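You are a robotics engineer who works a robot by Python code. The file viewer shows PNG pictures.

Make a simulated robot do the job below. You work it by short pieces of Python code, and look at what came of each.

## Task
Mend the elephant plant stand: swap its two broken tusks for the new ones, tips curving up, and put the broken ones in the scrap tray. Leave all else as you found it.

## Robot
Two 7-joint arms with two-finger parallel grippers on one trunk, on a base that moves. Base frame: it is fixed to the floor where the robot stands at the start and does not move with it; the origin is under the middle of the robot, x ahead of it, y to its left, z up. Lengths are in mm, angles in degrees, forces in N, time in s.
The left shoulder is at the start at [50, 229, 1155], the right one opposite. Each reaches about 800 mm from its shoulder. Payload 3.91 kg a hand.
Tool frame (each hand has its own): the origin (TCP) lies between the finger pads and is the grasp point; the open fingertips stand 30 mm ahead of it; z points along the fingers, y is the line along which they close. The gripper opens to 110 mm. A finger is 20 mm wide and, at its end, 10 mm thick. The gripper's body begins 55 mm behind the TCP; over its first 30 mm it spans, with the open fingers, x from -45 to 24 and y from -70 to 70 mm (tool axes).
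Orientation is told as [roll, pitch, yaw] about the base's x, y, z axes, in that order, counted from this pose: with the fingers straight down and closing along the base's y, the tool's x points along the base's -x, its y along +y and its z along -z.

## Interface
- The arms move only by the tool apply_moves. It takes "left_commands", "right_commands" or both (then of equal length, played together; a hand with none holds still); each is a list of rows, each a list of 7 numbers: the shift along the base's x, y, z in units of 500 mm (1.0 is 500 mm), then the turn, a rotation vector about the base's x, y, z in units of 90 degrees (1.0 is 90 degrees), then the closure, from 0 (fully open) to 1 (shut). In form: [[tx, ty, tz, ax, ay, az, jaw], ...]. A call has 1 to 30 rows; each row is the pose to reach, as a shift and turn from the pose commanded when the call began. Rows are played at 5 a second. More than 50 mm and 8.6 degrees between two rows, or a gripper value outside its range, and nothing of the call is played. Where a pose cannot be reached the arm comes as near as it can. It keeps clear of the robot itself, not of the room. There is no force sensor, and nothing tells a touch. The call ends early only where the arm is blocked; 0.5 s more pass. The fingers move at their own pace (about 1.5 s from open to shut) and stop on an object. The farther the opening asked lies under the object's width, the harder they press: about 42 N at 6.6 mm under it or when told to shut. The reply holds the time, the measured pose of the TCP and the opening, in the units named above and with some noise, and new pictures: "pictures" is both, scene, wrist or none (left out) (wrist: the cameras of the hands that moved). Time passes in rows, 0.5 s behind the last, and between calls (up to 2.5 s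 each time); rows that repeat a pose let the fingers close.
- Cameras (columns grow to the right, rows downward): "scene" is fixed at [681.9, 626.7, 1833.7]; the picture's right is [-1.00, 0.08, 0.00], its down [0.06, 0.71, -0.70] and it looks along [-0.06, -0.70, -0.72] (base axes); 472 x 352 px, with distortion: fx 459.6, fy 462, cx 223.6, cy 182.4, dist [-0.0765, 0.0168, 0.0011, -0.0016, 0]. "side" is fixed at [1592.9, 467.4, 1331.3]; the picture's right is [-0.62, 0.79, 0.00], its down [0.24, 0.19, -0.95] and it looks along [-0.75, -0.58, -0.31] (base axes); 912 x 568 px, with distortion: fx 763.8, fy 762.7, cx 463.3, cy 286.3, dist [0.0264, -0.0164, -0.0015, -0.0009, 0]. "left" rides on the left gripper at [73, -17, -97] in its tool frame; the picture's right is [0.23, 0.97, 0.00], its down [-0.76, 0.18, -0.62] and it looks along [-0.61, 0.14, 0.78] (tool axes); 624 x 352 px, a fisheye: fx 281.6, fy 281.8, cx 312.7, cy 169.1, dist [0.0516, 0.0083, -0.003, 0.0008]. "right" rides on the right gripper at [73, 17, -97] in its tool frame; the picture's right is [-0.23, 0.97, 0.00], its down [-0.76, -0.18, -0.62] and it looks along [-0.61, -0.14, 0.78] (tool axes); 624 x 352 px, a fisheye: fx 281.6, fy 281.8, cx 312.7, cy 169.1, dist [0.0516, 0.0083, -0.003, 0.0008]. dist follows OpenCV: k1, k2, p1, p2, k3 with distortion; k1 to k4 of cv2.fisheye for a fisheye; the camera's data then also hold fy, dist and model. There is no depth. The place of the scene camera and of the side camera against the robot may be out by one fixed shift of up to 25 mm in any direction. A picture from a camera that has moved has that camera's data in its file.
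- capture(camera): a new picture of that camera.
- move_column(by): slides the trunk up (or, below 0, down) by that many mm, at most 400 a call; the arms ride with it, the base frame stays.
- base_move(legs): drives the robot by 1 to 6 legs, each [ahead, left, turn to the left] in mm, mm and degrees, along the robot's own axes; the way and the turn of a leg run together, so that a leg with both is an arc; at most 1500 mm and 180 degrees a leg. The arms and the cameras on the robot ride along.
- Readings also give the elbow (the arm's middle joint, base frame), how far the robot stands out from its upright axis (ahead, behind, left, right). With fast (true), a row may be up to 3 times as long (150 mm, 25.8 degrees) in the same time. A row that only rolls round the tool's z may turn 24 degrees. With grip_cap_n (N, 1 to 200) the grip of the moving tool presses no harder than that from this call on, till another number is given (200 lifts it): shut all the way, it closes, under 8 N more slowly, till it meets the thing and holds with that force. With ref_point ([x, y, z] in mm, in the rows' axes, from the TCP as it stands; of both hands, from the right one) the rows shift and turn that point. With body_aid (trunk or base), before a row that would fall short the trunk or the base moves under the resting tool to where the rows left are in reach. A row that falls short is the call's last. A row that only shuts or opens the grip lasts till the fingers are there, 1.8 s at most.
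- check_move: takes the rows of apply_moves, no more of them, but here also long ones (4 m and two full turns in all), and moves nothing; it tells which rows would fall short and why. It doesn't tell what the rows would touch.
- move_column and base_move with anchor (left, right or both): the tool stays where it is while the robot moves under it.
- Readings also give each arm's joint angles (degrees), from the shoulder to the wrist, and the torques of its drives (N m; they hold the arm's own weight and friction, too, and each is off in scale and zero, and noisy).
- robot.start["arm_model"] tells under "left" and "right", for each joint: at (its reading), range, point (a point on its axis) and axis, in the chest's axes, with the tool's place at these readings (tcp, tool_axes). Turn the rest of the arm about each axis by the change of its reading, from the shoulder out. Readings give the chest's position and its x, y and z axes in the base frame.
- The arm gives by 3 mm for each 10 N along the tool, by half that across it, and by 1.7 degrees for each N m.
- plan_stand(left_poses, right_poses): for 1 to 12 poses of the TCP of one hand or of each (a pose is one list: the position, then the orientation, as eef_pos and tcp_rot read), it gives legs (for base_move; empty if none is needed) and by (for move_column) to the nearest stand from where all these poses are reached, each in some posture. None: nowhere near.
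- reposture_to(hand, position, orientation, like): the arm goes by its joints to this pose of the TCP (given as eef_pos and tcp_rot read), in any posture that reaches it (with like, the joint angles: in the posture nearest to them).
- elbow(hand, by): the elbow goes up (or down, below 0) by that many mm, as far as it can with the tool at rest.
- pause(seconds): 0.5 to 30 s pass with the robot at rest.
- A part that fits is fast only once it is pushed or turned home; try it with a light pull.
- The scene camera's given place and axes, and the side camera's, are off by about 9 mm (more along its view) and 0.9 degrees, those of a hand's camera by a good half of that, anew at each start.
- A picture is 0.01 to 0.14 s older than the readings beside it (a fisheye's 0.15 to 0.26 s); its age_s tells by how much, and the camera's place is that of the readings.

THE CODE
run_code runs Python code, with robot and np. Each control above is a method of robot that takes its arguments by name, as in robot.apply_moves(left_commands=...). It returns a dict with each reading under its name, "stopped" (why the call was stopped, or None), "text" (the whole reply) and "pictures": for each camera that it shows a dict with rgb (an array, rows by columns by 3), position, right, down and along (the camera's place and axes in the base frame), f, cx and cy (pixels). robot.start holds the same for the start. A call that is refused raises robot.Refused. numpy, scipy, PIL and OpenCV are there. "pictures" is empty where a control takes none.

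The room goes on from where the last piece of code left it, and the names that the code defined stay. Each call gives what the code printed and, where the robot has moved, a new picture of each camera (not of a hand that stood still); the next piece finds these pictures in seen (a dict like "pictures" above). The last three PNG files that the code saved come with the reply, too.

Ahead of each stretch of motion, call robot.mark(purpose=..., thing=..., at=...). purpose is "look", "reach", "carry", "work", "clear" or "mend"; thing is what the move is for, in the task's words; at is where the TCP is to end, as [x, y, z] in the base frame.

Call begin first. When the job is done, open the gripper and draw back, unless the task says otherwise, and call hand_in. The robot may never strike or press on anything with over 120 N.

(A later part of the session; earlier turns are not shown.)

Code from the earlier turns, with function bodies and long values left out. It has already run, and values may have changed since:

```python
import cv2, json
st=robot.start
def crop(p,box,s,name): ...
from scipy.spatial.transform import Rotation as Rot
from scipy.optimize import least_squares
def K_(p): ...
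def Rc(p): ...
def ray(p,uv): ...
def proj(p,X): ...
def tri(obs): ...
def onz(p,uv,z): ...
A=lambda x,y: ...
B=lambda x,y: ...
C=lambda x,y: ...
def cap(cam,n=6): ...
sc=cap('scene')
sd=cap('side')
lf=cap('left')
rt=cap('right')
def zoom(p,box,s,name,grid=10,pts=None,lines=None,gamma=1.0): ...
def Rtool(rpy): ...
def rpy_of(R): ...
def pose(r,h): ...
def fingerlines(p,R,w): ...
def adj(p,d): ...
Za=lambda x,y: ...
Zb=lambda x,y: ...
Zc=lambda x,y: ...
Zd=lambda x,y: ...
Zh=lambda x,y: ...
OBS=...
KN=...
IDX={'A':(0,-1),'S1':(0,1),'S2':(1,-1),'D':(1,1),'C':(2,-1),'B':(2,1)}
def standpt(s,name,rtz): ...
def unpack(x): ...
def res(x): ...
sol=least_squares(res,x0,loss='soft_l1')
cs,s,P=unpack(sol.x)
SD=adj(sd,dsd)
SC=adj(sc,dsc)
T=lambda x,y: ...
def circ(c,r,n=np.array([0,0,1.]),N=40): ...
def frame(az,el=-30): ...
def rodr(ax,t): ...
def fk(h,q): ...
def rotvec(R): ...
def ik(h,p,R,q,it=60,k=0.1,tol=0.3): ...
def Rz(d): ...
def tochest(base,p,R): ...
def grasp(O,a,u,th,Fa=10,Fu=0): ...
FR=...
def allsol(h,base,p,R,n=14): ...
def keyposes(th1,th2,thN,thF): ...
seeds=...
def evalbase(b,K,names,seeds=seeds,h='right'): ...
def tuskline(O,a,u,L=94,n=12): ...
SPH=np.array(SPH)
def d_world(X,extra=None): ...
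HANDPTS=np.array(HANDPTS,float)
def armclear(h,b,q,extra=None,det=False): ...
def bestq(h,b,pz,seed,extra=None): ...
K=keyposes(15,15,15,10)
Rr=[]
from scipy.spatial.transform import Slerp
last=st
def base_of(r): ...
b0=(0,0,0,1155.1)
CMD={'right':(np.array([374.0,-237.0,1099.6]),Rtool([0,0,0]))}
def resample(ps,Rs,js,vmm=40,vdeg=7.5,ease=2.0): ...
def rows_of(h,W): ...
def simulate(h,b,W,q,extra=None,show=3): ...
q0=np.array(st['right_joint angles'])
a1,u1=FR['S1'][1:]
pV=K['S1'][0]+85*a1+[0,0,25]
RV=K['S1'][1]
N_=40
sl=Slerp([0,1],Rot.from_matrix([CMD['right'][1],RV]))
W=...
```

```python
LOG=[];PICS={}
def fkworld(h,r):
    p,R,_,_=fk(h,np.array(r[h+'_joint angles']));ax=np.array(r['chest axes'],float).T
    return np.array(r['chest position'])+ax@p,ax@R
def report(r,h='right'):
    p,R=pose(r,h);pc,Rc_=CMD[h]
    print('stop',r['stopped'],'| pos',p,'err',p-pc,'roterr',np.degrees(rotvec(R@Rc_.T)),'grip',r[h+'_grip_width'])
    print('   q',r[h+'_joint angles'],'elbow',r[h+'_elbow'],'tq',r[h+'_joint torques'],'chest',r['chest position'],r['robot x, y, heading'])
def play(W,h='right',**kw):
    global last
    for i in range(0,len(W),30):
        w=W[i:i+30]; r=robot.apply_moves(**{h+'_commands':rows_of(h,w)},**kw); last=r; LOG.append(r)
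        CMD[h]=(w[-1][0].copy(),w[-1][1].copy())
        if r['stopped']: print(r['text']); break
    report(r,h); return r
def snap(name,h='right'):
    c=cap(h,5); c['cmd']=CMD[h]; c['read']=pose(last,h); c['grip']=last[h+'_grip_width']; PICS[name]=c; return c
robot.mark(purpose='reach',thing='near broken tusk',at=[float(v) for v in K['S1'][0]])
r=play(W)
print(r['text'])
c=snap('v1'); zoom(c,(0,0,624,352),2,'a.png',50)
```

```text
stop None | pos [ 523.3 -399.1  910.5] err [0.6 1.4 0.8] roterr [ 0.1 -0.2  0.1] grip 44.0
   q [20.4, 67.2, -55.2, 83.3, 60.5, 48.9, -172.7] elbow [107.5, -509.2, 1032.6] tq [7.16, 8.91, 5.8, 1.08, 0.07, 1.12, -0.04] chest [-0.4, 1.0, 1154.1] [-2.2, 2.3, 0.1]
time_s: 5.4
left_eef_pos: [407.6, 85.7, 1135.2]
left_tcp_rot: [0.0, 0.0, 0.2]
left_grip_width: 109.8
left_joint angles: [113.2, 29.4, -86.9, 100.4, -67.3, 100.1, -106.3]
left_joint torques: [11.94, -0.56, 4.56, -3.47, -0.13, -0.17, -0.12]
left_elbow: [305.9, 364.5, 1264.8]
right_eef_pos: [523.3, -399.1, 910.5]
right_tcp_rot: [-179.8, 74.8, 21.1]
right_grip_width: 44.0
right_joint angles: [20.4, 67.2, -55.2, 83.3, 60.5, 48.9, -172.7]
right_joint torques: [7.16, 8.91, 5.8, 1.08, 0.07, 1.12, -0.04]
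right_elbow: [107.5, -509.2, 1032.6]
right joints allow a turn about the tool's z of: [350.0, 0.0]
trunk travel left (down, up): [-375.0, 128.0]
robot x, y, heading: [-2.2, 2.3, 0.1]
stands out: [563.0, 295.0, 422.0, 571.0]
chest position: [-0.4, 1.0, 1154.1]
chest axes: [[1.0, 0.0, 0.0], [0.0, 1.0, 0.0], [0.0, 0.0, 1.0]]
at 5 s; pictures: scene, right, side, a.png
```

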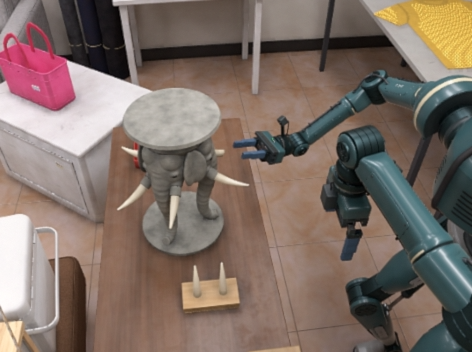

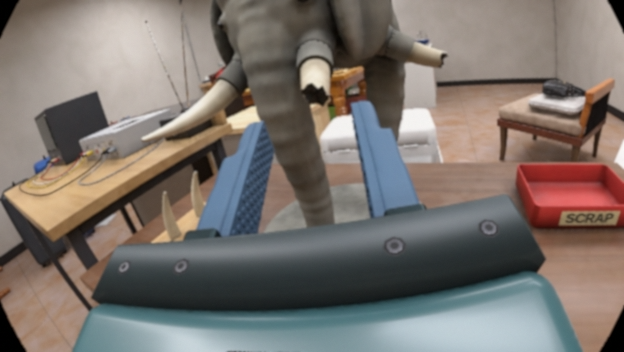

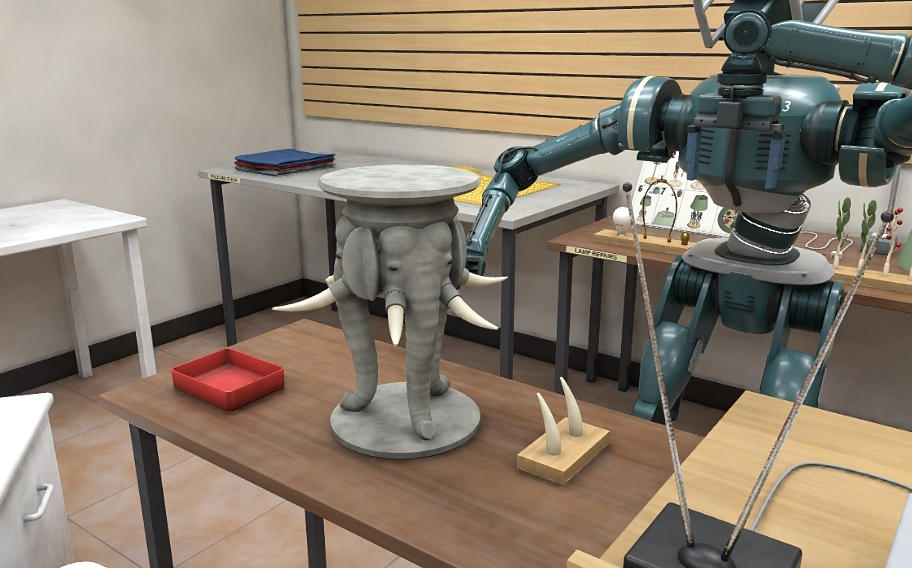

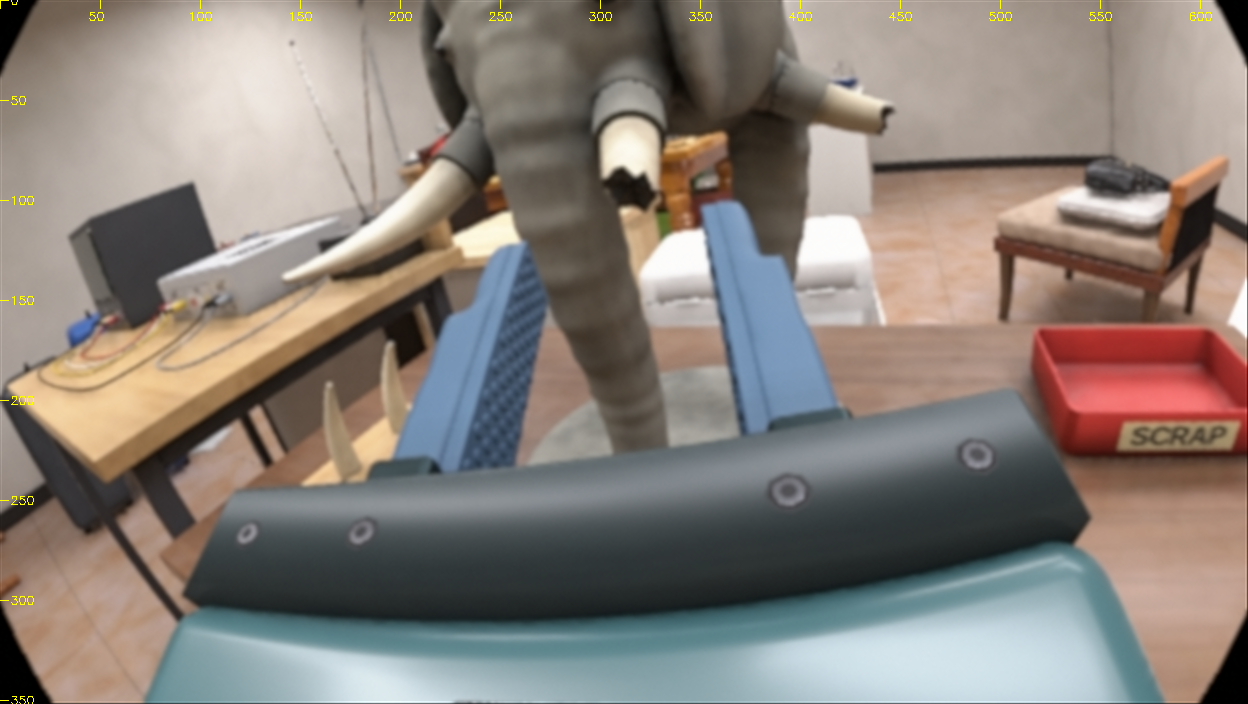

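```python
# nominal mount of right camera
Rm0=np.array([[-0.2276,0.9738,0],[-0.7610,-0.1779,-0.6238],[-0.6075,-0.1420,0.7816]]);U,_,Vt=np.linalg.svd(Rm0);Rm0=U@Vt
tm0=np.array([73.,17,-97])
def handcam(c,pR_=None,m=np.zeros(6)):
    p,R=pR_ if pR_ is not None else c['cmd']
    q=dict(c);q['position']=p+R@(tm0+m[:3]);Q=Rm0@Rot.from_rotvec(np.radians(m[3:6])).as_matrix().T@R.T
    q['right'],q['down'],q['along']=Q;return q
c=PICS['v1'];p,R=c['read']
print(R.T@(c['position']-p),Rc(c)@R*1000)
pf,Rf=fkworld('right',last);print('fk',pf,np.degrees(rotvec(Rf@R.T)))
def standlines(s,splay=19.3,el=-30,names=('A','S1','S2')):
    L=[]
    for n in names:
        k,sg=IDX[n];a,u,w=frame(s[2]+120*k+sg*splay,el);O=standpt(s,n,s[3:6])
        L+=[circ(O,15,a),circ(O-24*a,15,a),circ(O,11.3,a)]
        if n[0]=='S': L+=[circ(O+36*a+4*u,9.6,a+.25*u)]
        else: L+=[tuskline(O,a,u)[0]]
    return L
hc=handcam(c)
zoom(c,(130,0,460,160),4.5,'a.png',20,lines=[proj(hc,l) for l in standlines(s)+fingerlines(*c['cmd'],44)])
zoom(c,(280,20,360,120),11,'b.png',10,gamma=.75)
zoom(c,(370,10,460,85),11,'c.png',10,gamma=.75)
```

```text
[ 73.9  17.1 -98.1] [[-227.1  973.9    0.7]
 [-761.2 -177.1 -623.8]
 [-607.4 -142.2  781.5]]
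fk [ 522.3 -398.2  910.1] [-0.   0.   0.1]
at 5 s; pictures: a.png, b.png, c.png
```

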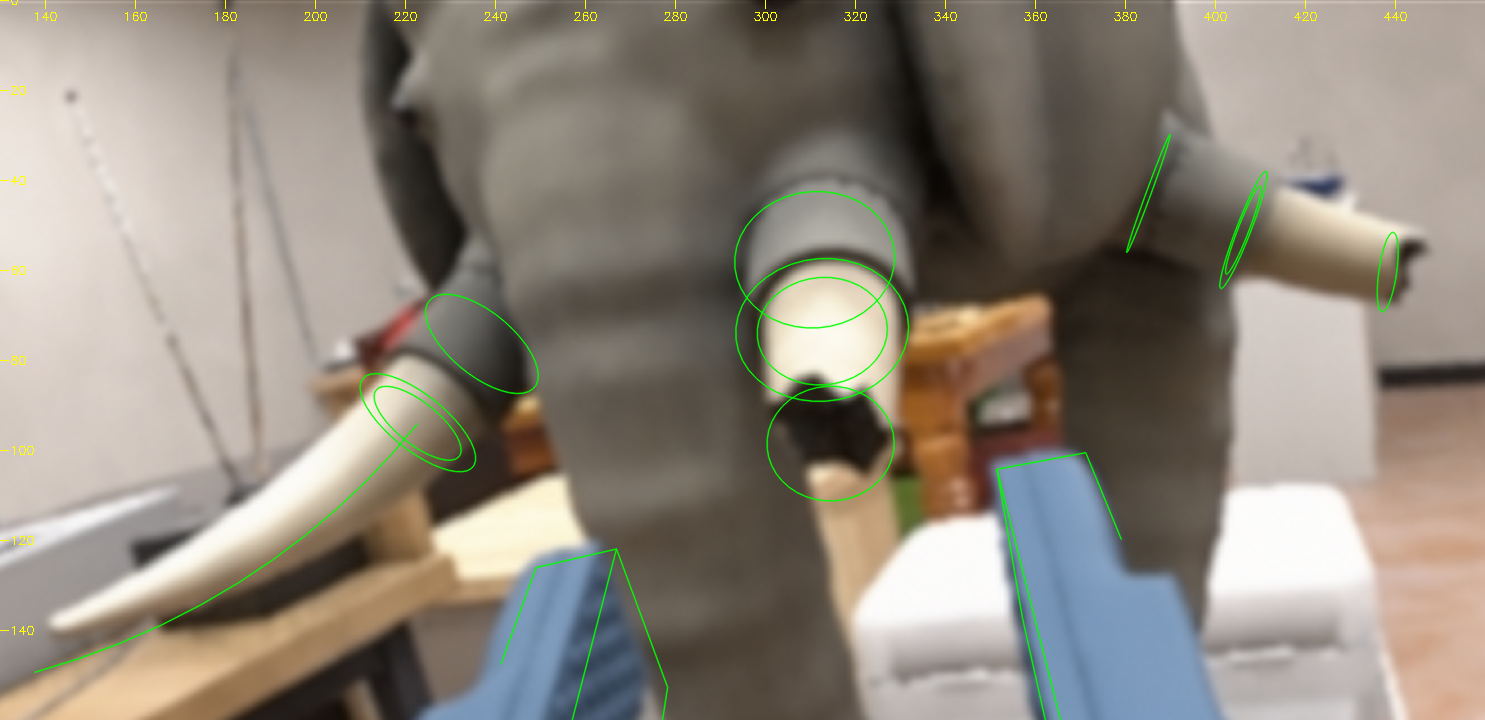

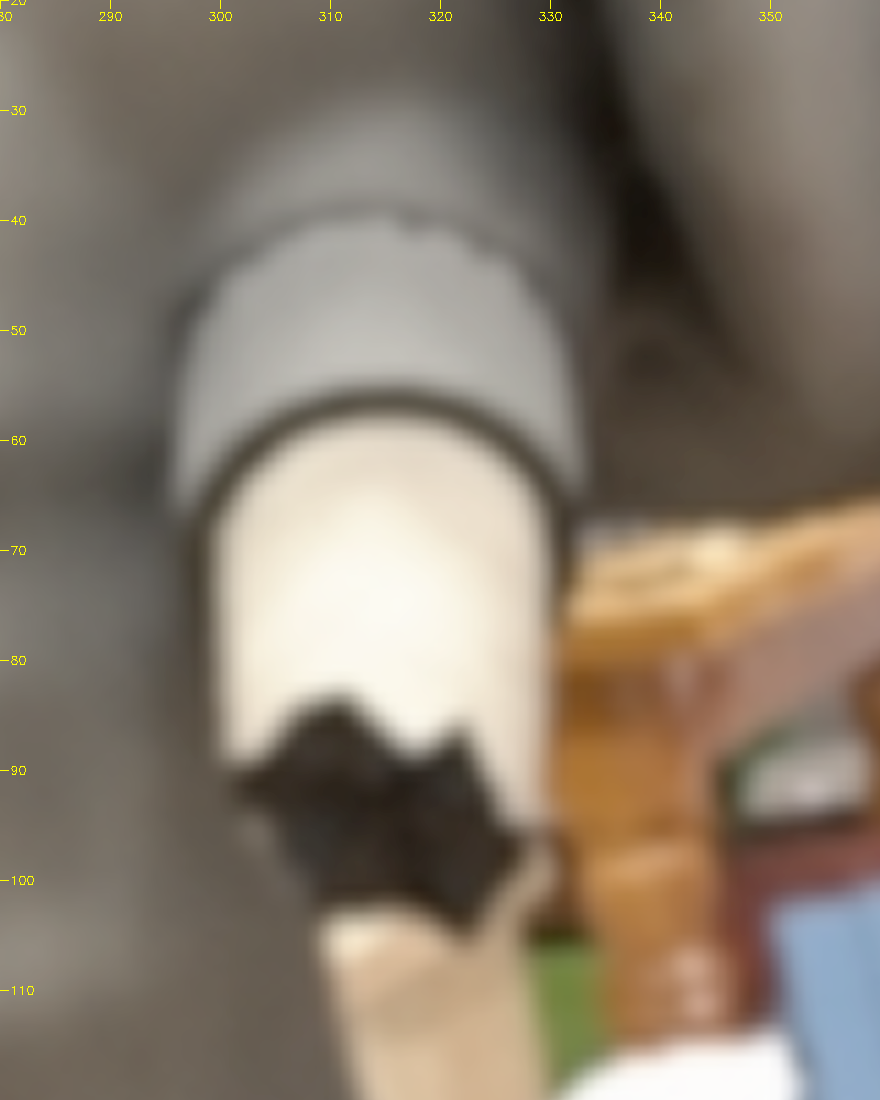

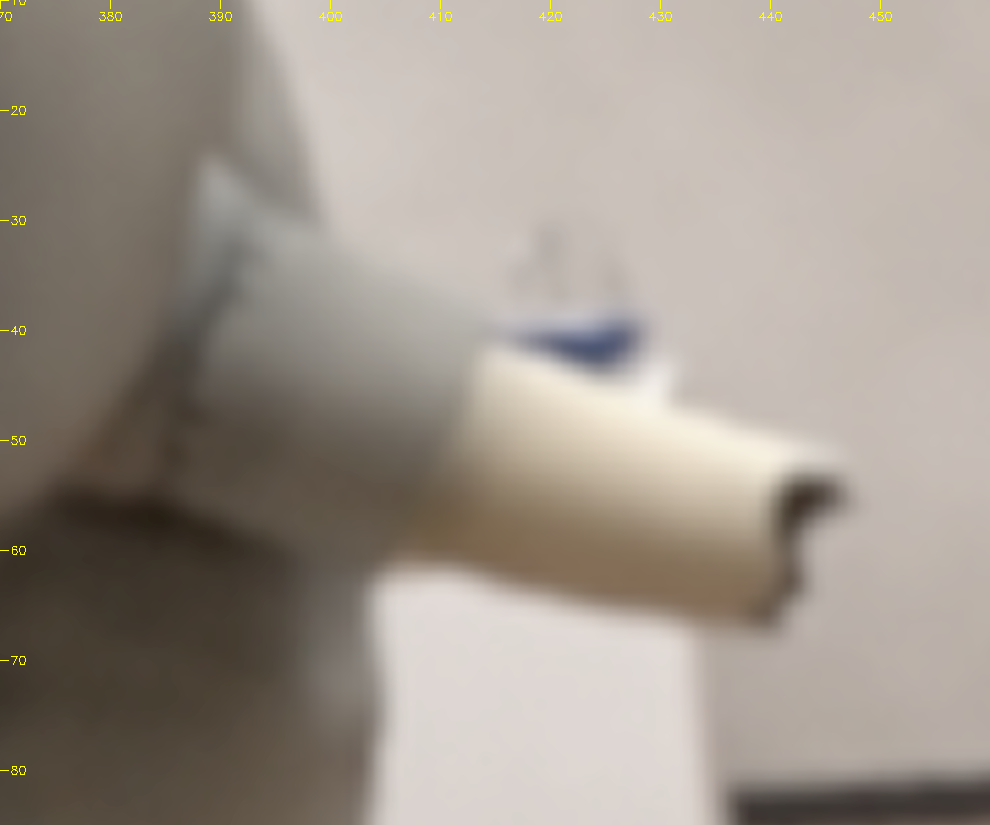

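```python
zoom(c,(130,120,170,150),14,'a.png',10,gamma=.9)
zoom(c,(140,160,220,250),10,'b.png',10)
zoom(c,(205,50,260,110),14,'c.png',10,gamma=.7)
```

```text
at 5 s; pictures: a.png, b.png, c.png
```

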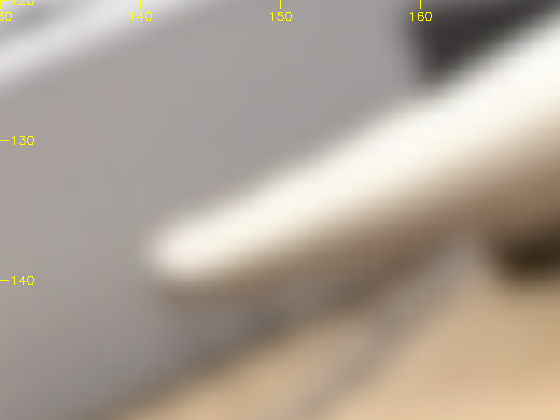

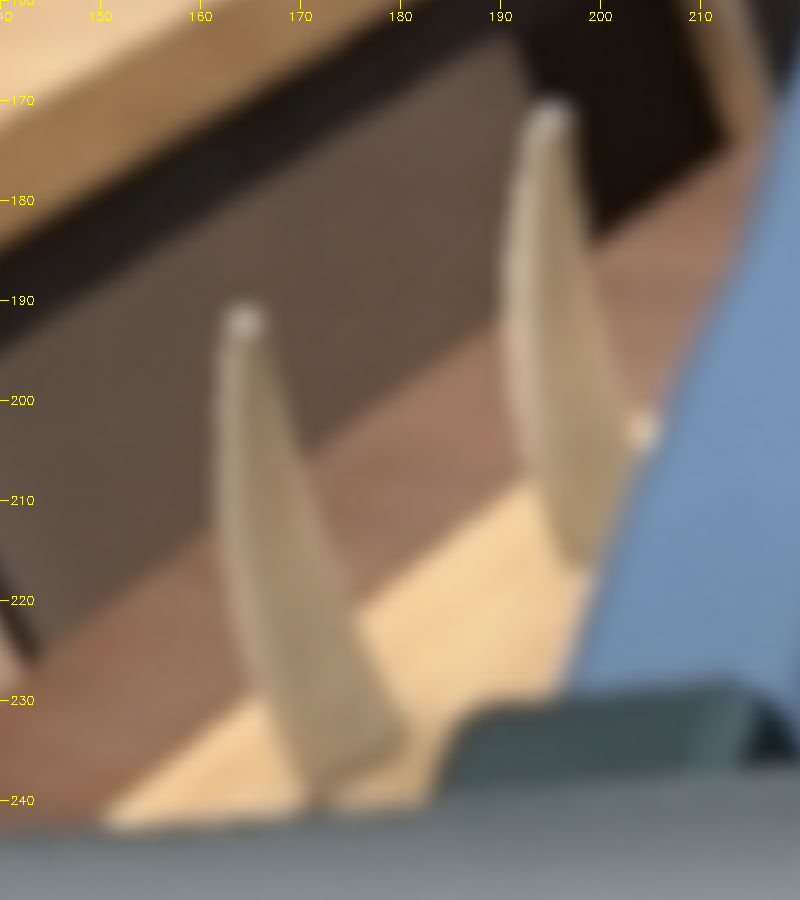

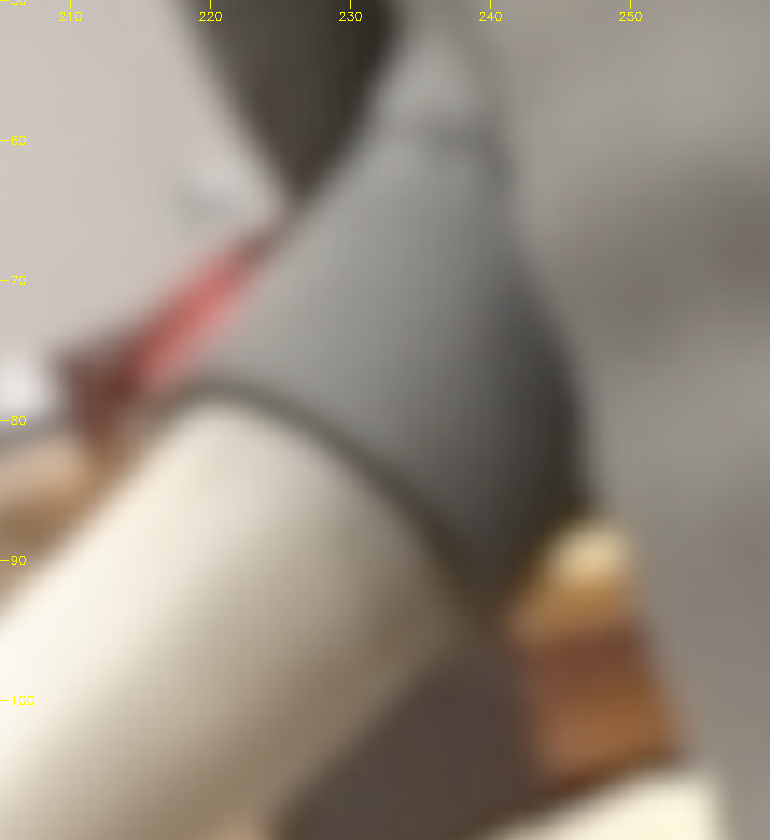

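```python
def ZZ(x0,y0,s_): return lambda x,y:(x0+x/s_,y0+y/s_)
def sockframe(S,n):
    k,sg=IDX[n];a,u,w=frame(S['psi']+120*k+sg*S['splay'],S['el'])
    return standpt(np.array([S['cx'],S['cy'],S['psi']]),n,[S['r'],S['t'],S['z']]),a,u
def polydist(C_,uv):
    A_=C_[:-1];B_=C_[1:]-A_;out=[]
    for q in np.atleast_2d(uv):
        t=np.clip(((q-A_)*B_).sum(1)/np.maximum((B_*B_).sum(1),1e-12),0,1);D=q-A_-t[:,None]*B_;d=np.hypot(*D.T);i=d.argmin()
        out.append(d[i]*np.sign(B_[i,0]*D[i,1]-B_[i,1]*D[i,0]))
    return np.array(out)
z1=ZZ(280,20,11);z2=ZZ(370,10,11);z3=ZZ(205,50,14)
RIM=[('S1',0,'v1',[z1(385,388),z1(240,455),z1(185,525),z1(530,450),z1(578,515)]),('S1',1,'v1',[z1(365,205),z1(255,245),z1(200,295),z1(500,255),z1(550,320)]),
('S2',0,'v1',[z2(497,325),z2(450,450),z2(385,572)]),('S2',1,'v1',[z2(245,235),z2(205,340),z2(170,450)]),
('A',0,'v1',[z3(215,380),z3(320,420),z3(410,490),z3(475,580)]),
('C',0,'sd',[Zb(138,435),Zb(50,485),Zb(225,480)]),('C',1,'sd',[Zb(135,312),Zb(55,360),Zb(215,350)]),
('B',0,'sd',[Zb(700,355),Zb(640,385),Zb(605,440),Zb(733,385)]),('B',1,'sd',[Zb(620,247),Zb(560,275)]),
('D',0,'sd',[Za(572,322),Za(655,465),Za(612,395)]),('D',1,'sd',[Za(680,255),Za(770,385)]),('A',0,'sd',[Zb(790,130),Zb(797,180),Zb(780,230),Zb(745,260)])]
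OB2=[o for o in OBS if not(o[0].startswith('sock') and o[1]=='sd') and o[0] not in('s1',)]
OB2+=[('tipA','v1',(141.9,138.8)),('ntN','v1',(164.4,191.9)),('ntF','v1',(195.1,171.4)),('nbN','v1',(175.0,235.5))]
zf=ZZ(130,0,4.5)
FING=[([10,55,30],'rt',Zh(1141,132)),([-10,55,30],'rt',Zh(1147,268)),([10,-55,30],'rt',Zh(312,295)),([-10,-55,30],'rt',Zh(365,404)),([10,22,30],'v1',zf(992,460)),([10,-22,30],'v1',zf(600,541))]
rt['cmd']=(np.array([374.0,-237.0,1099.6]),Rtool([0,0,0]));PICS['rt']=rt
def posebest(c): return (c['cmd'][0]*.5+c['read'][0]*.5,c['cmd'][1]) if 'read' in c else c['cmd']
SK=['cx','cy','psi','r','t','z','splay','el','rc','Lc','ta','tu']
free=['ntN','ntF','nbN','nbF','b1','b2','b3','b4','t1','t2']
def BA(views,x0=None,verbose=True):
    nv=len(views)
    def un(x):
        m=x[18:24];cs={'sc':adj(sc,x[:6]),'sd':adj(sd,x[6:12]),'lf':adj(lf,x[12:18])};S=dict(zip(SK,x[24:36]))
        P={k:x[36+3*i:39+3*i] for i,k in enumerate(free)};o=36+3*len(free);hp={}
        for i,v in enumerate(views):
            d=x[o+6*i:o+6*i+6];p,R=posebest(PICS[v]);hp[v]=(p+d[:3],Rot.from_rotvec(np.radians(d[3:])).as_matrix()@R);cs[v]=handcam(PICS[v],hp[v],m)
        for n in IDX:
            O,a,u=sockframe(S,n);P['sock'+n]=O;P['tip'+n]=O+S['ta']*a+S['tu']*u
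        return cs,S,P,hp,m
    def rs(x,pr=False):
        cs,S,P,hp,m=un(x);r=[]
        for n,c,uv in OB2:
            if c not in cs: continue
            e=proj(cs[c],P[n])[0]-uv; r+=list(e/(1.0 if n[0]=='s' else .6)/(3 if n in('t1','t2') else 1))
            if pr and np.hypot(*e)>1.2: print(n,c,e)
        for X,c,uv in KN:
            if c!='rt': r+=list((proj(cs[c],X)[0]-uv)/(0.7 if c in('sc','sd') else 2))
        for X,c,uv in FING:
            e=proj(cs[c],hp[c][0]+hp[c][1]@X)[0]-uv; r+=list(e/1.2)
            if pr: print('fing',c,e)
        for n,bk,c,uv in RIM:
            if c not in cs: continue
            O,a,u=sockframe(S,n);e=polydist(proj(cs[c],circ(O-bk*S['Lc']*a,S['rc'],a,48)),uv);r+=list(e/(.5 if bk==0 else .8))
            if pr: print(n,bk,c,e)
        for i in range(3): r+=list(x[6*i:6*i+3]/(14 if i<2 else 3))+list(x[6*i+3:6*i+6]/(0.6 if i<2 else 0.4))
        r+=list(m[:3]/3)+list(m[3:]/.4);o=36+3*len(free)
        for i in range(nv): r+=list(x[o+6*i:o+6*i+3]/.6)+list(x[o+6*i+3:o+6*i+6]/.15)
        for k in ['nbF','b1','b2','b3','b4']: r.append((P[k][2]-P['nbN'][2])/0.5)
        r+=[(P['ntN'][2]-P['ntF'][2])/.5,(P['t1'][2]-P['t2'][2])]
        return np.array(r)
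    if x0 is None: x0=np.r_[sol.x[:24],s[:6],19.3,-30,15,24,88,31,np.concatenate([P[k] for k in free])]
    x0=np.r_[x0,np.zeros(36+3*len(free)+6*nv-len(x0))]
    so=least_squares(rs,x0,loss='soft_l1',x_scale='jac',max_nfev=25)
    if verbose: rs(so.x,True)
    return so,un(so.x)
so,(cs,S,P2_,hp,mnt)=BA(['rt','v1'])
print(so.cost,{k:round(v,1) for k,v in S.items()},'mount',mnt)
for k in ['sockS1','sockS2','nbN','nbF','ntN','ntF']: print(k,P2_[k])
```

```text
fing rt [-0.2  0.3]
fing rt [-1.   0.4]
fing rt [ 0.5 -1.7]
fing rt [ 1.2 -0.7]
fing v1 [-0.8  1.3]
fing v1 [ 1.1 -0.5]
S1 0 v1 [-0.2 -1.2 -0.  -1.1 -0.3]
S1 1 v1 [ 0.6  0.1  0.5 -0.1  0.2]
S2 0 v1 [0.  0.1 0. ]
S2 1 v1 [ 0.1 -0.  -1. ]
A 0 v1 [-0.   0.3  0.3 -0. ]
C 0 sd [ 0.2  0.1 -0.1]
C 1 sd [ 0.8 -0.1 -0.2]
B 0 sd [ 0.3  0.4 -0.7  0.3]
B 1 sd [0.9 0.5]
D 0 sd [-0.5 -0.5  0.9]
D 1 sd [-0.7 -0.7]
A 0 sd [-0.3  0.  -0.2  0.1]
37.98911242468235 {'cx': np.float64(729.3), 'cy': np.float64(-309.8), 'psi': np.float64(181.6), 'r': np.float64(101.0), 't': np.float64(46.1), 'z': np.float64(940.4), 'splay': np.float64(19.7), 'el': np.float64(-30.7), 'rc': np.float64(14.5), 'Lc': np.float64(25.1), 'ta': np.float64(87.6), 'tu': np.float64(33.1)} mount [ 0.1  3.2  1.5  1.4 -0.5 -0.6]
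sockS1 [ 629.6 -358.8  940.4]
sockS2 [ 743.  -420.   940.4]
nbN [626.5 -40.5 723.2]
nbF [697.  -38.7 723.3]
ntN [627.2 -71.5 811.9]
ntF [697.2 -69.8 811.8]
at 5 s; pictures: none, as the robot has not moved
```

```python
def line(h,p,R,j,j0=None,vmm=30,vdeg=7,ease=2):
    p0,R0_=CMD[h]; return resample([p0,p],[R0_,R],[j if j0 is None else j0,j],vmm,vdeg,ease)
O1,a1,u1=sockframe(S,'S1')
TH=15
g1=grasp(O1,a1,u1,TH,Fa=9,Fu=-2)
W=line('right',g1[0]+32*a1,g1[1],0.64,0.6,vmm=20)
print(len(W));r=play(W)
c=snap('v2');hc=handcam(c,posebest(c),mnt)
def slines(S,names=('A','S1','S2')):
    L=[]
    for n in names:
        O,a,u=sockframe(S,n);L+=[circ(O,S['rc'],a),circ(O-S['Lc']*a,S['rc'],a)]
    return L
zoom(c,(100,0,500,200),3.5,'a.png',20,lines=[proj(hc,l) for l in slines(S)+fingerlines(*posebest(c),c['grip'])])
zoom(c,(255,30,385,150),8,'b.png',10,gamma=.75)
```

```text
5
stop None | pos [ 570.5 -381.2  908.8] err [-0.3  0.5 -0.8] roterr [-0.2 -0.1 -0.4] grip 40.5
   q [27.8, 58.9, -55.7, 75.0, 54.9, 44.4, -169.3] elbow [139.7, -483.1, 1004.0] tq [9.79, 8.28, 5.79, 1.56, 0.01, 0.96, 0.09] chest [-0.4, 1.0, 1154.2] [-2.2, 2.3, 0.1]
at 7 s; pictures: scene, right, side, a.png, b.png
```

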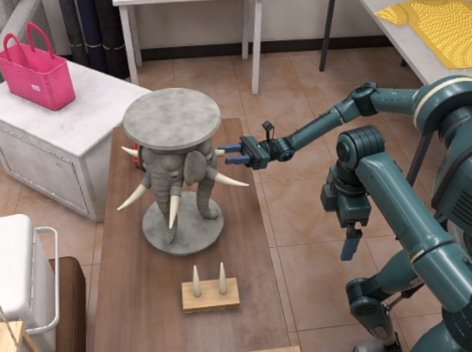

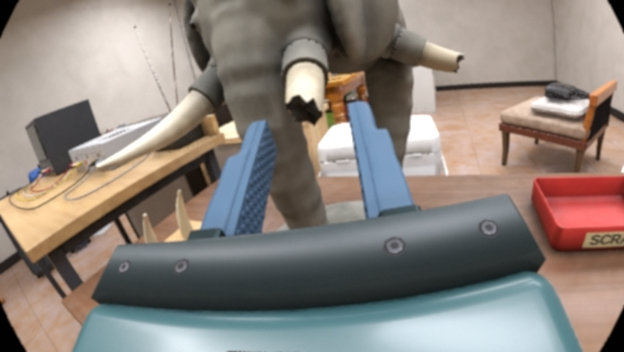

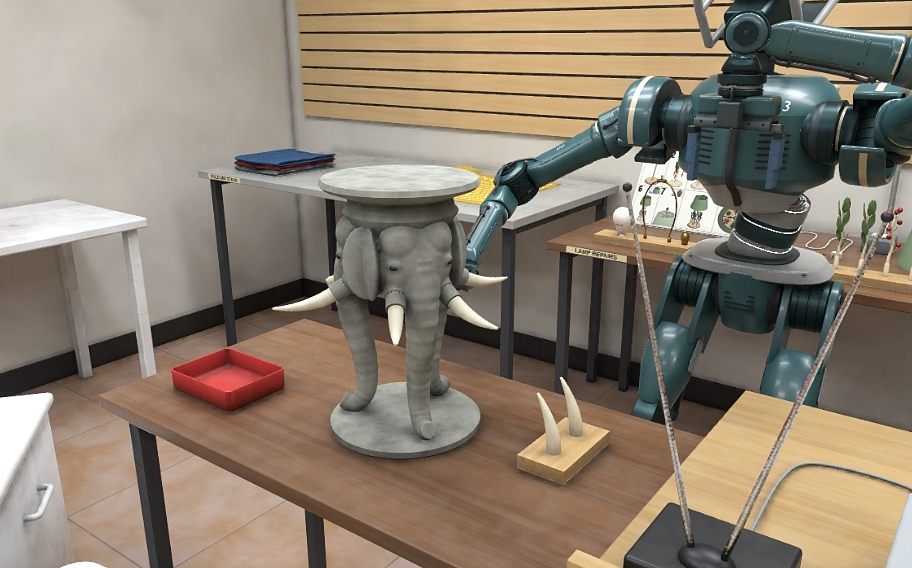

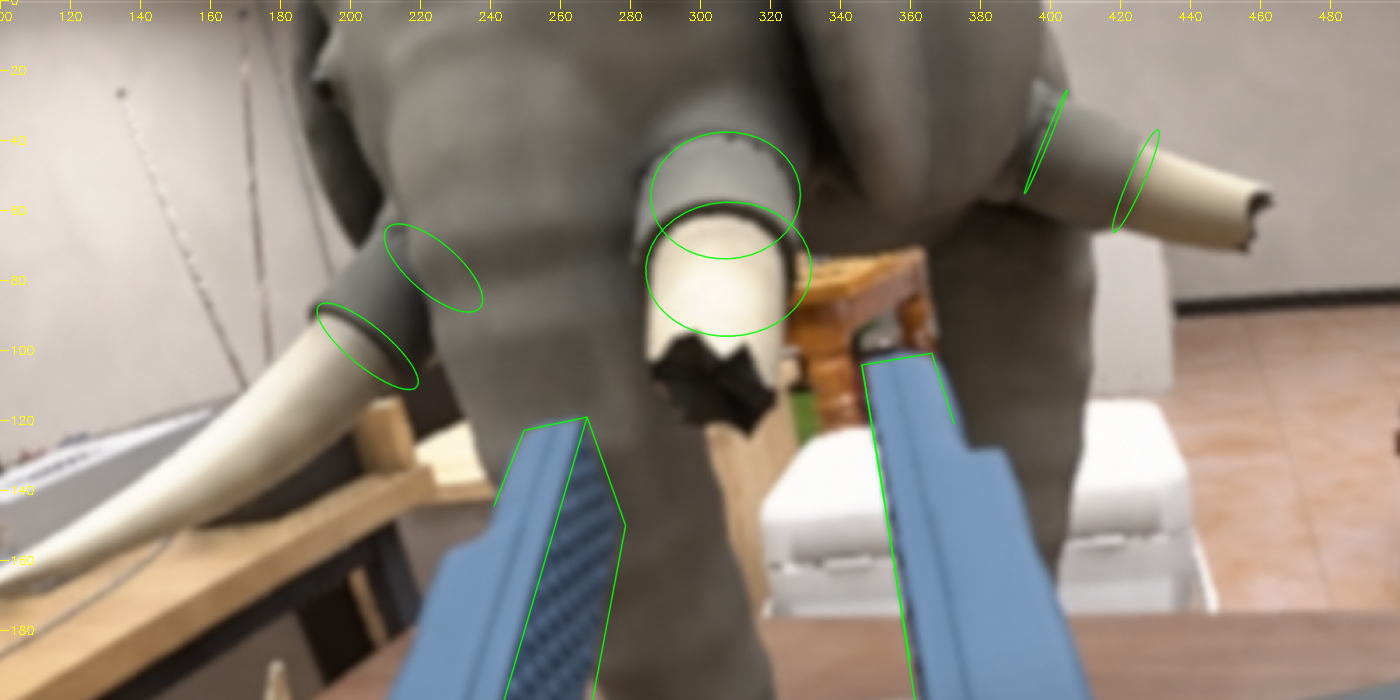

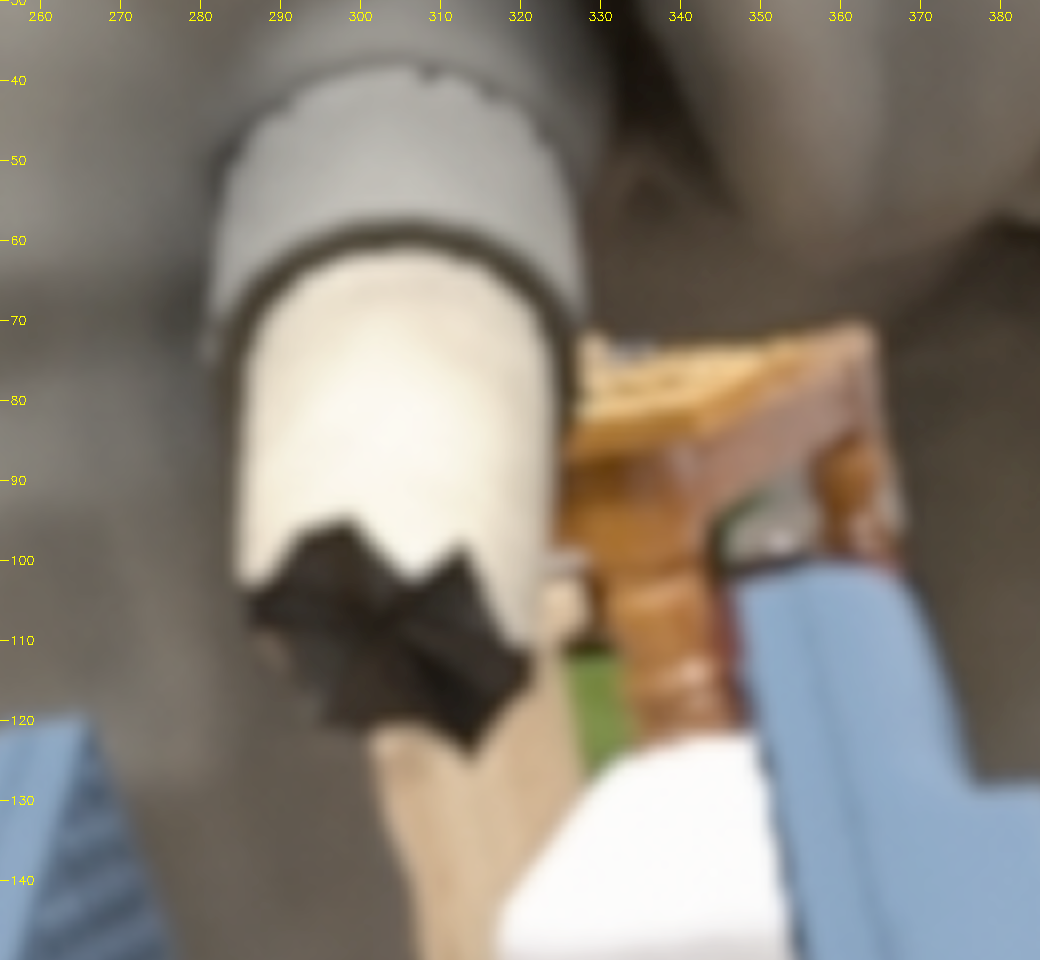

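```python
def poses3(c,r,h='right'):
    p1,R1=pose(r,h);R2=Rc(c).T@Rm0;p2=c['position']-R2@tm0;p3,R3=fkworld(h,r)
    return [(p1,R1),(p2,R2),(p3,R3)]
PICS['rt']['r']=st;PICS['v1']['r']=LOG[0];PICS['v2']['r']=LOG[1]
for v in ['rt','v1','v2']:
    c=PICS[v]
    for p,R in poses3(c,c['r']): print(v,p-c['cmd'][0],np.round(np.degrees(rotvec(R@c['cmd'][1].T)),2).tolist())
def posebest(c):
    if 'pb' not in c:
        L=poses3(c,c['r']); c['pb']=((L[0][0]+L[1][0]+c['cmd'][0])/3,Rot.from_matrix([l[1] for l in L]).mean().as_matrix())
    return c['pb']
def snap(name,h='right'):
    c=cap(h,5); c['cmd']=CMD[h]; c['read']=pose(last,h); c['grip']=last[h+'_grip_width']; c['r']=last; PICS[name]=c; return c
c=PICS['v2']
zoom(c,(85,70,235,180),8,'a.png',10,gamma=.8)
zoom(c,(385,15,475,85),11,'b.png',10,gamma=.75)
zoom(c,(130,180,210,250),10,'c.png',10,gamma=.9)
```

```text
rt [-0.2 -0.5  0. ] [0.0, 0.0, 0.0]
rt [-0.5  0.6 -0.8] [0.1, -0.04, 0.0]
rt [-0.   0.1 -0.4] [-0.07, 0.06, 0.01]
v1 [0.6 1.4 0.8] [0.12, -0.17, 0.06]
v1 [-0.6  0.9  1.4] [0.09, -0.19, 0.09]
v1 [-0.4  2.2  0.4] [0.11, -0.14, 0.14]
v2 [-0.3  0.5 -0.8] [-0.2, -0.07, -0.37]
v2 [ 0.1  0.7 -0. ] [-0.22, -0.23, -0.25]
v2 [-0.1  1.2 -0.7] [-0.24, -0.03, -0.31]
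at 7 s; pictures: a.png, b.png, c.png
```

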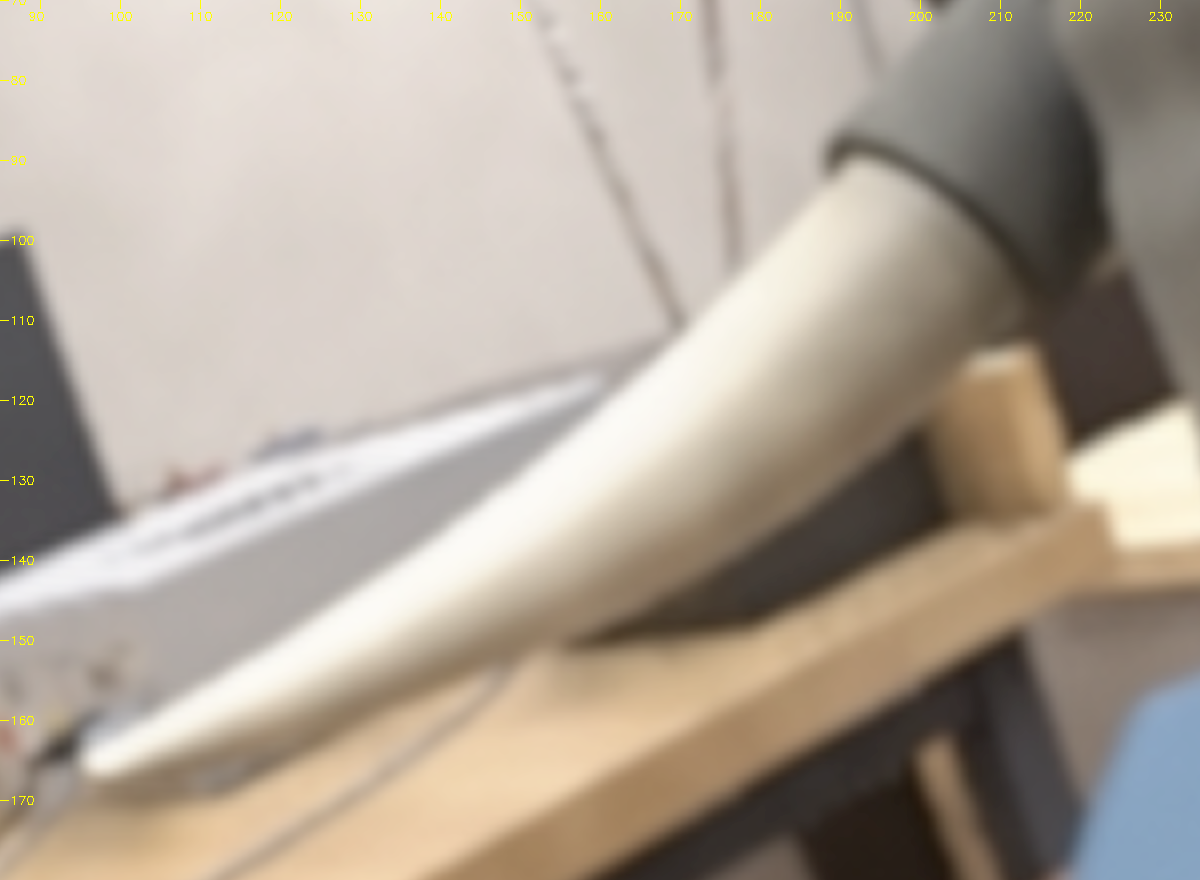

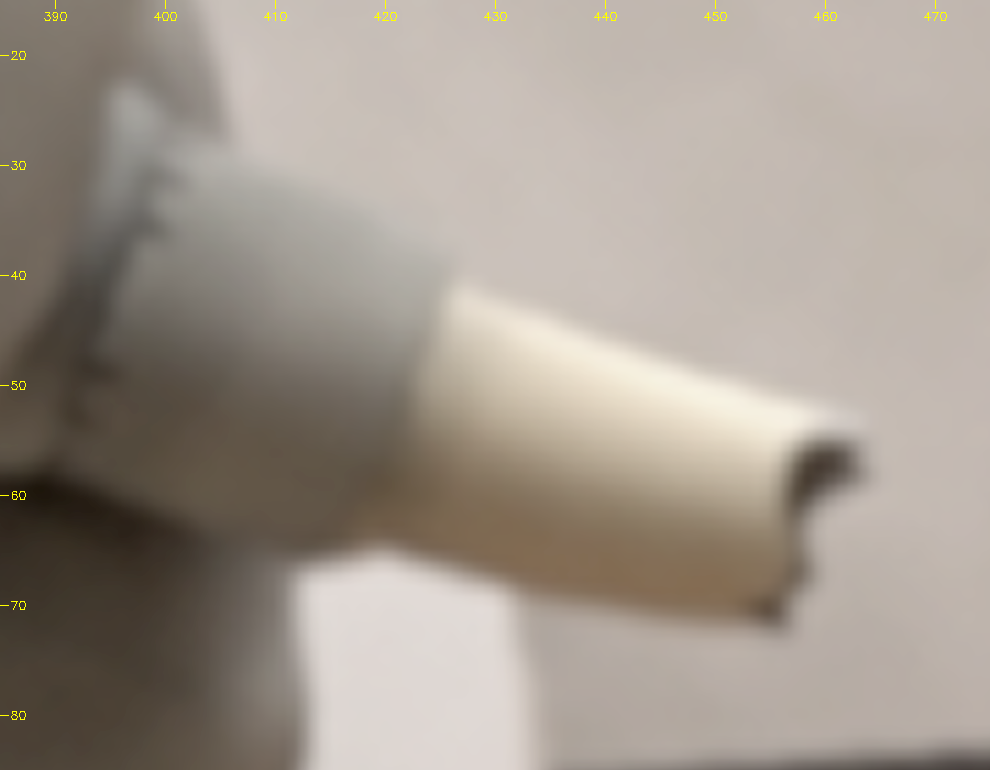

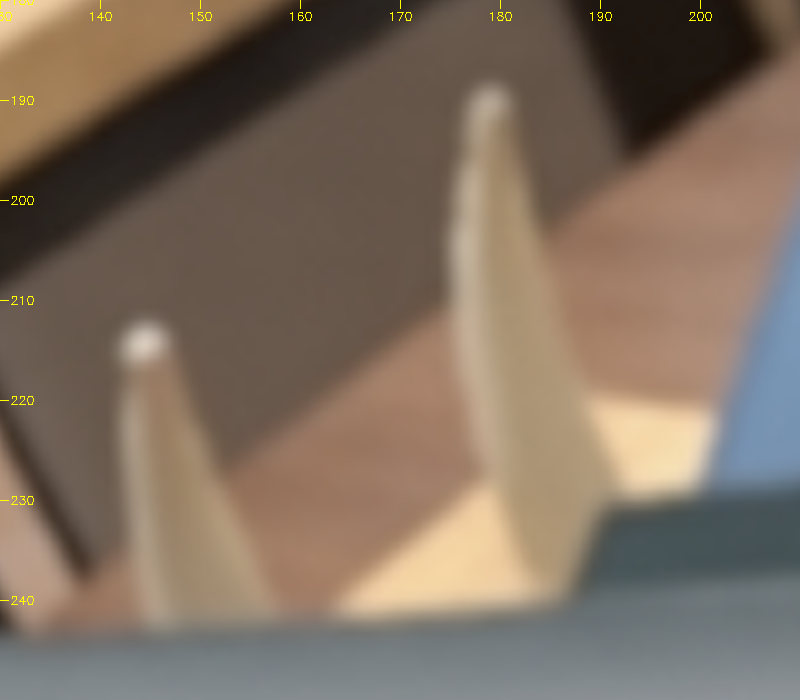

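```python
z1=ZZ(255,30,8);z2=ZZ(385,15,11);z3=ZZ(85,70,8)
RIM+=[('S1',0,'v2',[z1(400,219),z1(300,245),z1(240,300),z1(212,365),z1(500,245),z1(560,298),z1(585,380)]),('S1',1,'v2',[z1(395,64),z1(300,92),z1(240,142),z1(500,92),z1(548,138)]),
('S2',0,'v2',[z2(458,258),z2(412,405),z2(315,566)]),('S2',1,'v2',[z2(150,170),z2(112,290),z2(75,420)]),
('A',0,'v2',[z3(850,138),z3(920,160),z3(980,205),z3(1030,268),z3(824,160)])]
OB2+=[('tipA','v2',(96.8,165.6)),('ntN','v2',(144.5,214.2)),('ntF','v2',(179.0,190.2))]
FING+=[([10,20.2,30],'v2',z1(727,582)),([10,-20.2,30],'v2',z1(88,712))]
so,(cs,S,P2_,hp,mnt)=BA(['rt','v1','v2'],so.x)
def showS():
    print(so.cost,{k:round(float(v),1) for k,v in S.items()},'mount',mnt)
    for k in ['sockS1','sockS2','nbN','nbF','ntN','ntF']: print(k,P2_[k])
    print(so.x[66:].reshape(-1,6))
showS()
O1,a1,u1=sockframe(S,'S1'); print('socket in tool frame',hp['v2'][1].T@(O1-hp['v2'][0]))
```

```text
sockA sc [-1.2 -0.6]
fing rt [-0.6 -0.4]
fing rt [-1.2 -0.2]
fing rt [ 0.2 -1.6]
fing rt [ 1.  -0.5]
fing v1 [-1.2  0.9]
fing v1 [ 0.8 -0.6]
fing v2 [-0.2  1. ]
fing v2 [ 1.4 -0.1]
S1 0 v1 [-0.1 -1.2 -0.1 -0.8  0. ]
S1 1 v1 [0.8 0.3 0.7 0.1 0.3]
S2 0 v1 [-0.1  0.   0. ]
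S2 1 v1 [-0.   0.2 -0.9]
A 0 v1 [-0.1  0.1  0.2 -0.1]
C 0 sd [ 0.   0.  -0.1]
C 1 sd [ 0.8 -0.2 -0.1]
B 0 sd [ 0.1  0.3 -0.8  0.3]
B 1 sd [0.8 0.5]
D 0 sd [-0.1 -0.8  0.7]
D 1 sd [-1. -1.]
A 0 sd [-0.2  0.1 -0.2  0. ]
S1 0 v2 [ 0.3  0.1 -0.3  0.2 -0.1 -0.3 -0.1]
S1 1 v2 [-0.  -0.4  0.4  0.3  0.6]
S2 0 v2 [ 0.1  0.1 -0. ]
S2 1 v2 [-0.1  0.3 -1.4]
A 0 v2 [-0.3  0.4  0.3 -0.4 -0.1]
44.65528572646851 {'cx': 728.6, 'cy': -308.5, 'psi': 181.7, 'r': 100.3, 't': 46.2, 'z': 940.9, 'splay': 19.5, 'el': -31.1, 'rc': 14.4, 'Lc': 24.7, 'ta': 87.7, 'tu': 33.4} mount [-0.5  3.   1.1  1.2 -0.3 -0.5]
sockS1 [ 629.7 -357.6  940.9]
sockS2 [ 742.  -418.1  940.9]
nbN [625.3 -40.3 723.6]
nbF [695.6 -38.3 723.8]
ntN [625.9 -71.3 812.1]
ntF [695.7 -69.3 812.1]
[[ 0.2  0.2  0.1  0.  -0.1  0. ]
 [-0.7  0.4  0.1 -0.8 -0.   0.6]
 [-0.2 -0.5 -0.2  0.1 -0.1 -0. ]]
socket in tool frame [13.2 -1.4 70.1]
at 7 s; pictures: none, as the robot has not moved
```

```python
cn=cap('right',5);c=PICS['v2']
print([q['age_s'] for q in c['_all']],[q['age_s'] for q in cn['_all']],c['position'],cn['position'],seen['right']['position'])
def flow(a,b,boxes):
    out=[]
    for x0,y0,x1,y1 in boxes:
        A_=cv2.cvtColor(a,cv2.COLOR_RGB2GRAY).astype(np.float32)[y0:y1,x0:x1];B_=cv2.cvtColor(b,cv2.COLOR_RGB2GRAY).astype(np.float32)[y0:y1,x0:x1]
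        M=np.eye(2,3,dtype=np.float32)
        try: cv2.findTransformECC(A_,B_,M,cv2.MOTION_TRANSLATION); out.append([round(float(v),2) for v in M[:,2]])
        except Exception as e: out.append(None)
    return out
bx=[(270,20,340,95),(490,70,610,170),(30,90,130,180)]
print(flow(c['rgb'],cn['rgb'],bx))
for q in c['_all']: print(flow(q['rgb'],cn['rgb'],bx), q['position'])
for q in PICS['v1']['_all']: print(flow(q['rgb'],PICS['v1']['_all'][-1]['rgb'],bx), q['position'],q['age_s'])
```

```text
[0.21, 0.21, 0.21, 0.21, 0.21] [0.21, 0.21, 0.21, 0.21, 0.21] [ 471.3 -437.5  953.4] [ 471.3 -437.5  953.4] [ 471.3 -437.5  953.4]
[[0.01, -0.0], [-0.0, -0.0], [0.0, -0.0]]
[[0.01, 0.04], [-0.01, -0.0], [-0.0, -0.01]] [ 471.3 -437.5  953.4]
[[0.0, -0.01], [-0.0, 0.0], [0.0, 0.0]] [ 471.3 -437.5  953.4]
[[0.01, 0.03], [-0.0, -0.01], [-0.01, -0.01]] [ 471.3 -437.5  953.4]
[[-0.0, -0.01], [-0.0, 0.0], [-0.0, -0.0]] [ 471.3 -437.5  953.4]
[[-0.0, -0.01], [-0.0, 0.0], [0.0, -0.0]] [ 471.3 -437.5  953.4]
[[0.0, 0.01], [-0.01, -0.0], [0.0, -0.0]] [ 422.9 -455.8  956.1] 0.207
[[0.01, 0.01], [-0.0, -0.0], [0.01, -0.0]] [ 422.9 -455.8  956.1] 0.207
[[0.01, 0.0], [-0.01, -0.01], [0.0, 0.0]] [ 422.9 -455.8  956.1] 0.207
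[[0.01, 0.02], [-0.01, 0.0], [-0.0, 0.0]] [ 422.9 -455.8  956.1] 0.207
[[0.0, 0.0], [-0.0, 0.0], [-0.0, 0.0]] [ 422.9 -455.8  956.1] 0.207
at 7 s; pictures: none, as the robot has not moved
```

```python
def settle(name,h='right'):
    global last
    last=robot.pause(seconds=0.5); LOG.append(last); return snap(name,h)
cn=settle('v2b');report(last)
print(flow(PICS['v2']['rgb'],cn['rgb'],bx))
for p,R in poses3(cn,cn['r']): print(p-cn['cmd'][0],np.round(np.degrees(rotvec(R@cn['cmd'][1].T)),2).tolist())
```

```text
stop None | pos [ 570.7 -381.4  908.9] err [-0.1  0.3 -0.7] roterr [-0.2 -0.1 -0.4] grip 40.5
   q [27.9, 58.9, -55.7, 75.0, 54.9, 44.3, -169.3] elbow [139.7, -483.1, 1004.0] tq [8.64, 7.8, 5.54, 1.79, 0.11, 0.97, 0.04] chest [-0.4, 1.0, 1154.2] [-2.2, 2.3, 0.1]
[[-0.82, -0.02], [-0.04, -0.38], [-0.38, 0.01]]
[-0.1  0.3 -0.7] [-0.23, -0.08, -0.38]
[0.3 0.5 0.1] [-0.26, -0.23, -0.29]
[ 0.4  1.1 -0.1] [-0.27, -0.03, -0.33]
at 7 s; pictures: scene, side
```

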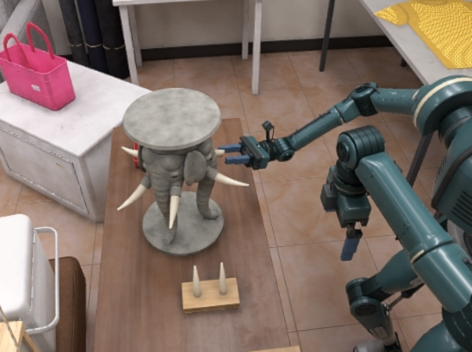

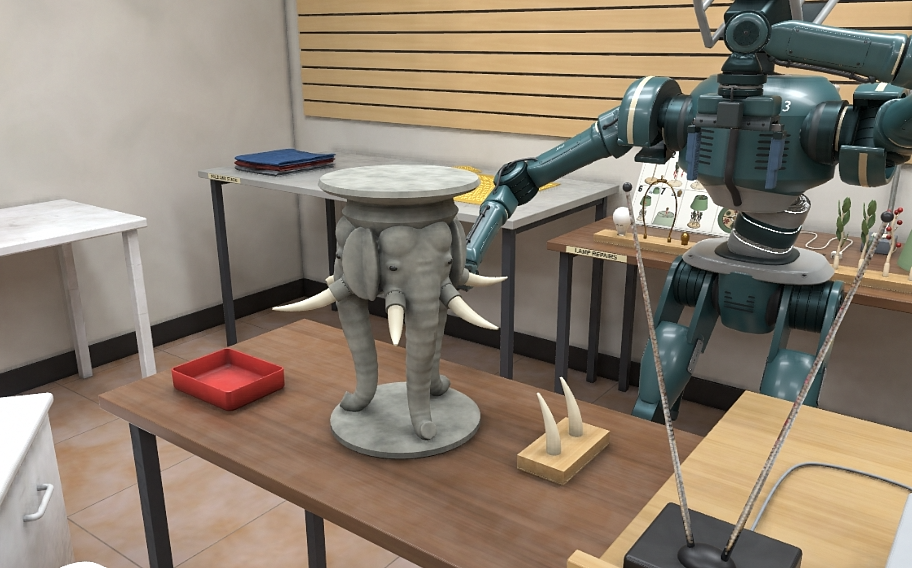

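```python
g1=grasp(O1+0.4*np.cross(a1,u1),a1,u1,TH,Fa=9,Fu=-2)
W=line('right',g1[0],g1[1],0.64,vmm=14,ease=1.5); W+=[(g1[0],g1[1],1.0)]
print(len(W));r=play(W)
c=snap('g1');hc=handcam(c,posebest(c),mnt)
zoom(c,(220,0,420,200),5,'a.png',20,lines=[proj(hc,l) for l in slines(S)+fingerlines(*posebest(c),c['grip'])])
print(flow(sd['rgb'],robot.capture(camera='side')['pictures']['side']['rgb'],[(315,160,440,300),(330,390,480,465)]))
```

```text
5
stop None | pos [ 596.2 -368.7  925.9] err [-0.2  1.4 -0.3] roterr [ 0.1  0.2 -0. ] grip 20.7
   q [31.8, 56.3, -55.2, 73.7, 53.7, 40.4, -168.2] elbow [160.7, -477.1, 1002.3] tq [9.31, 6.73, 6.05, 2.53, 0.05, 1.04, 0.0] chest [-0.4, 0.9, 1154.2] [-2.2, 2.3, 0.1]
[[0.0, -0.0], [-0.03, 0.06]]
at 9 s; pictures: scene, right, side, a.png
```

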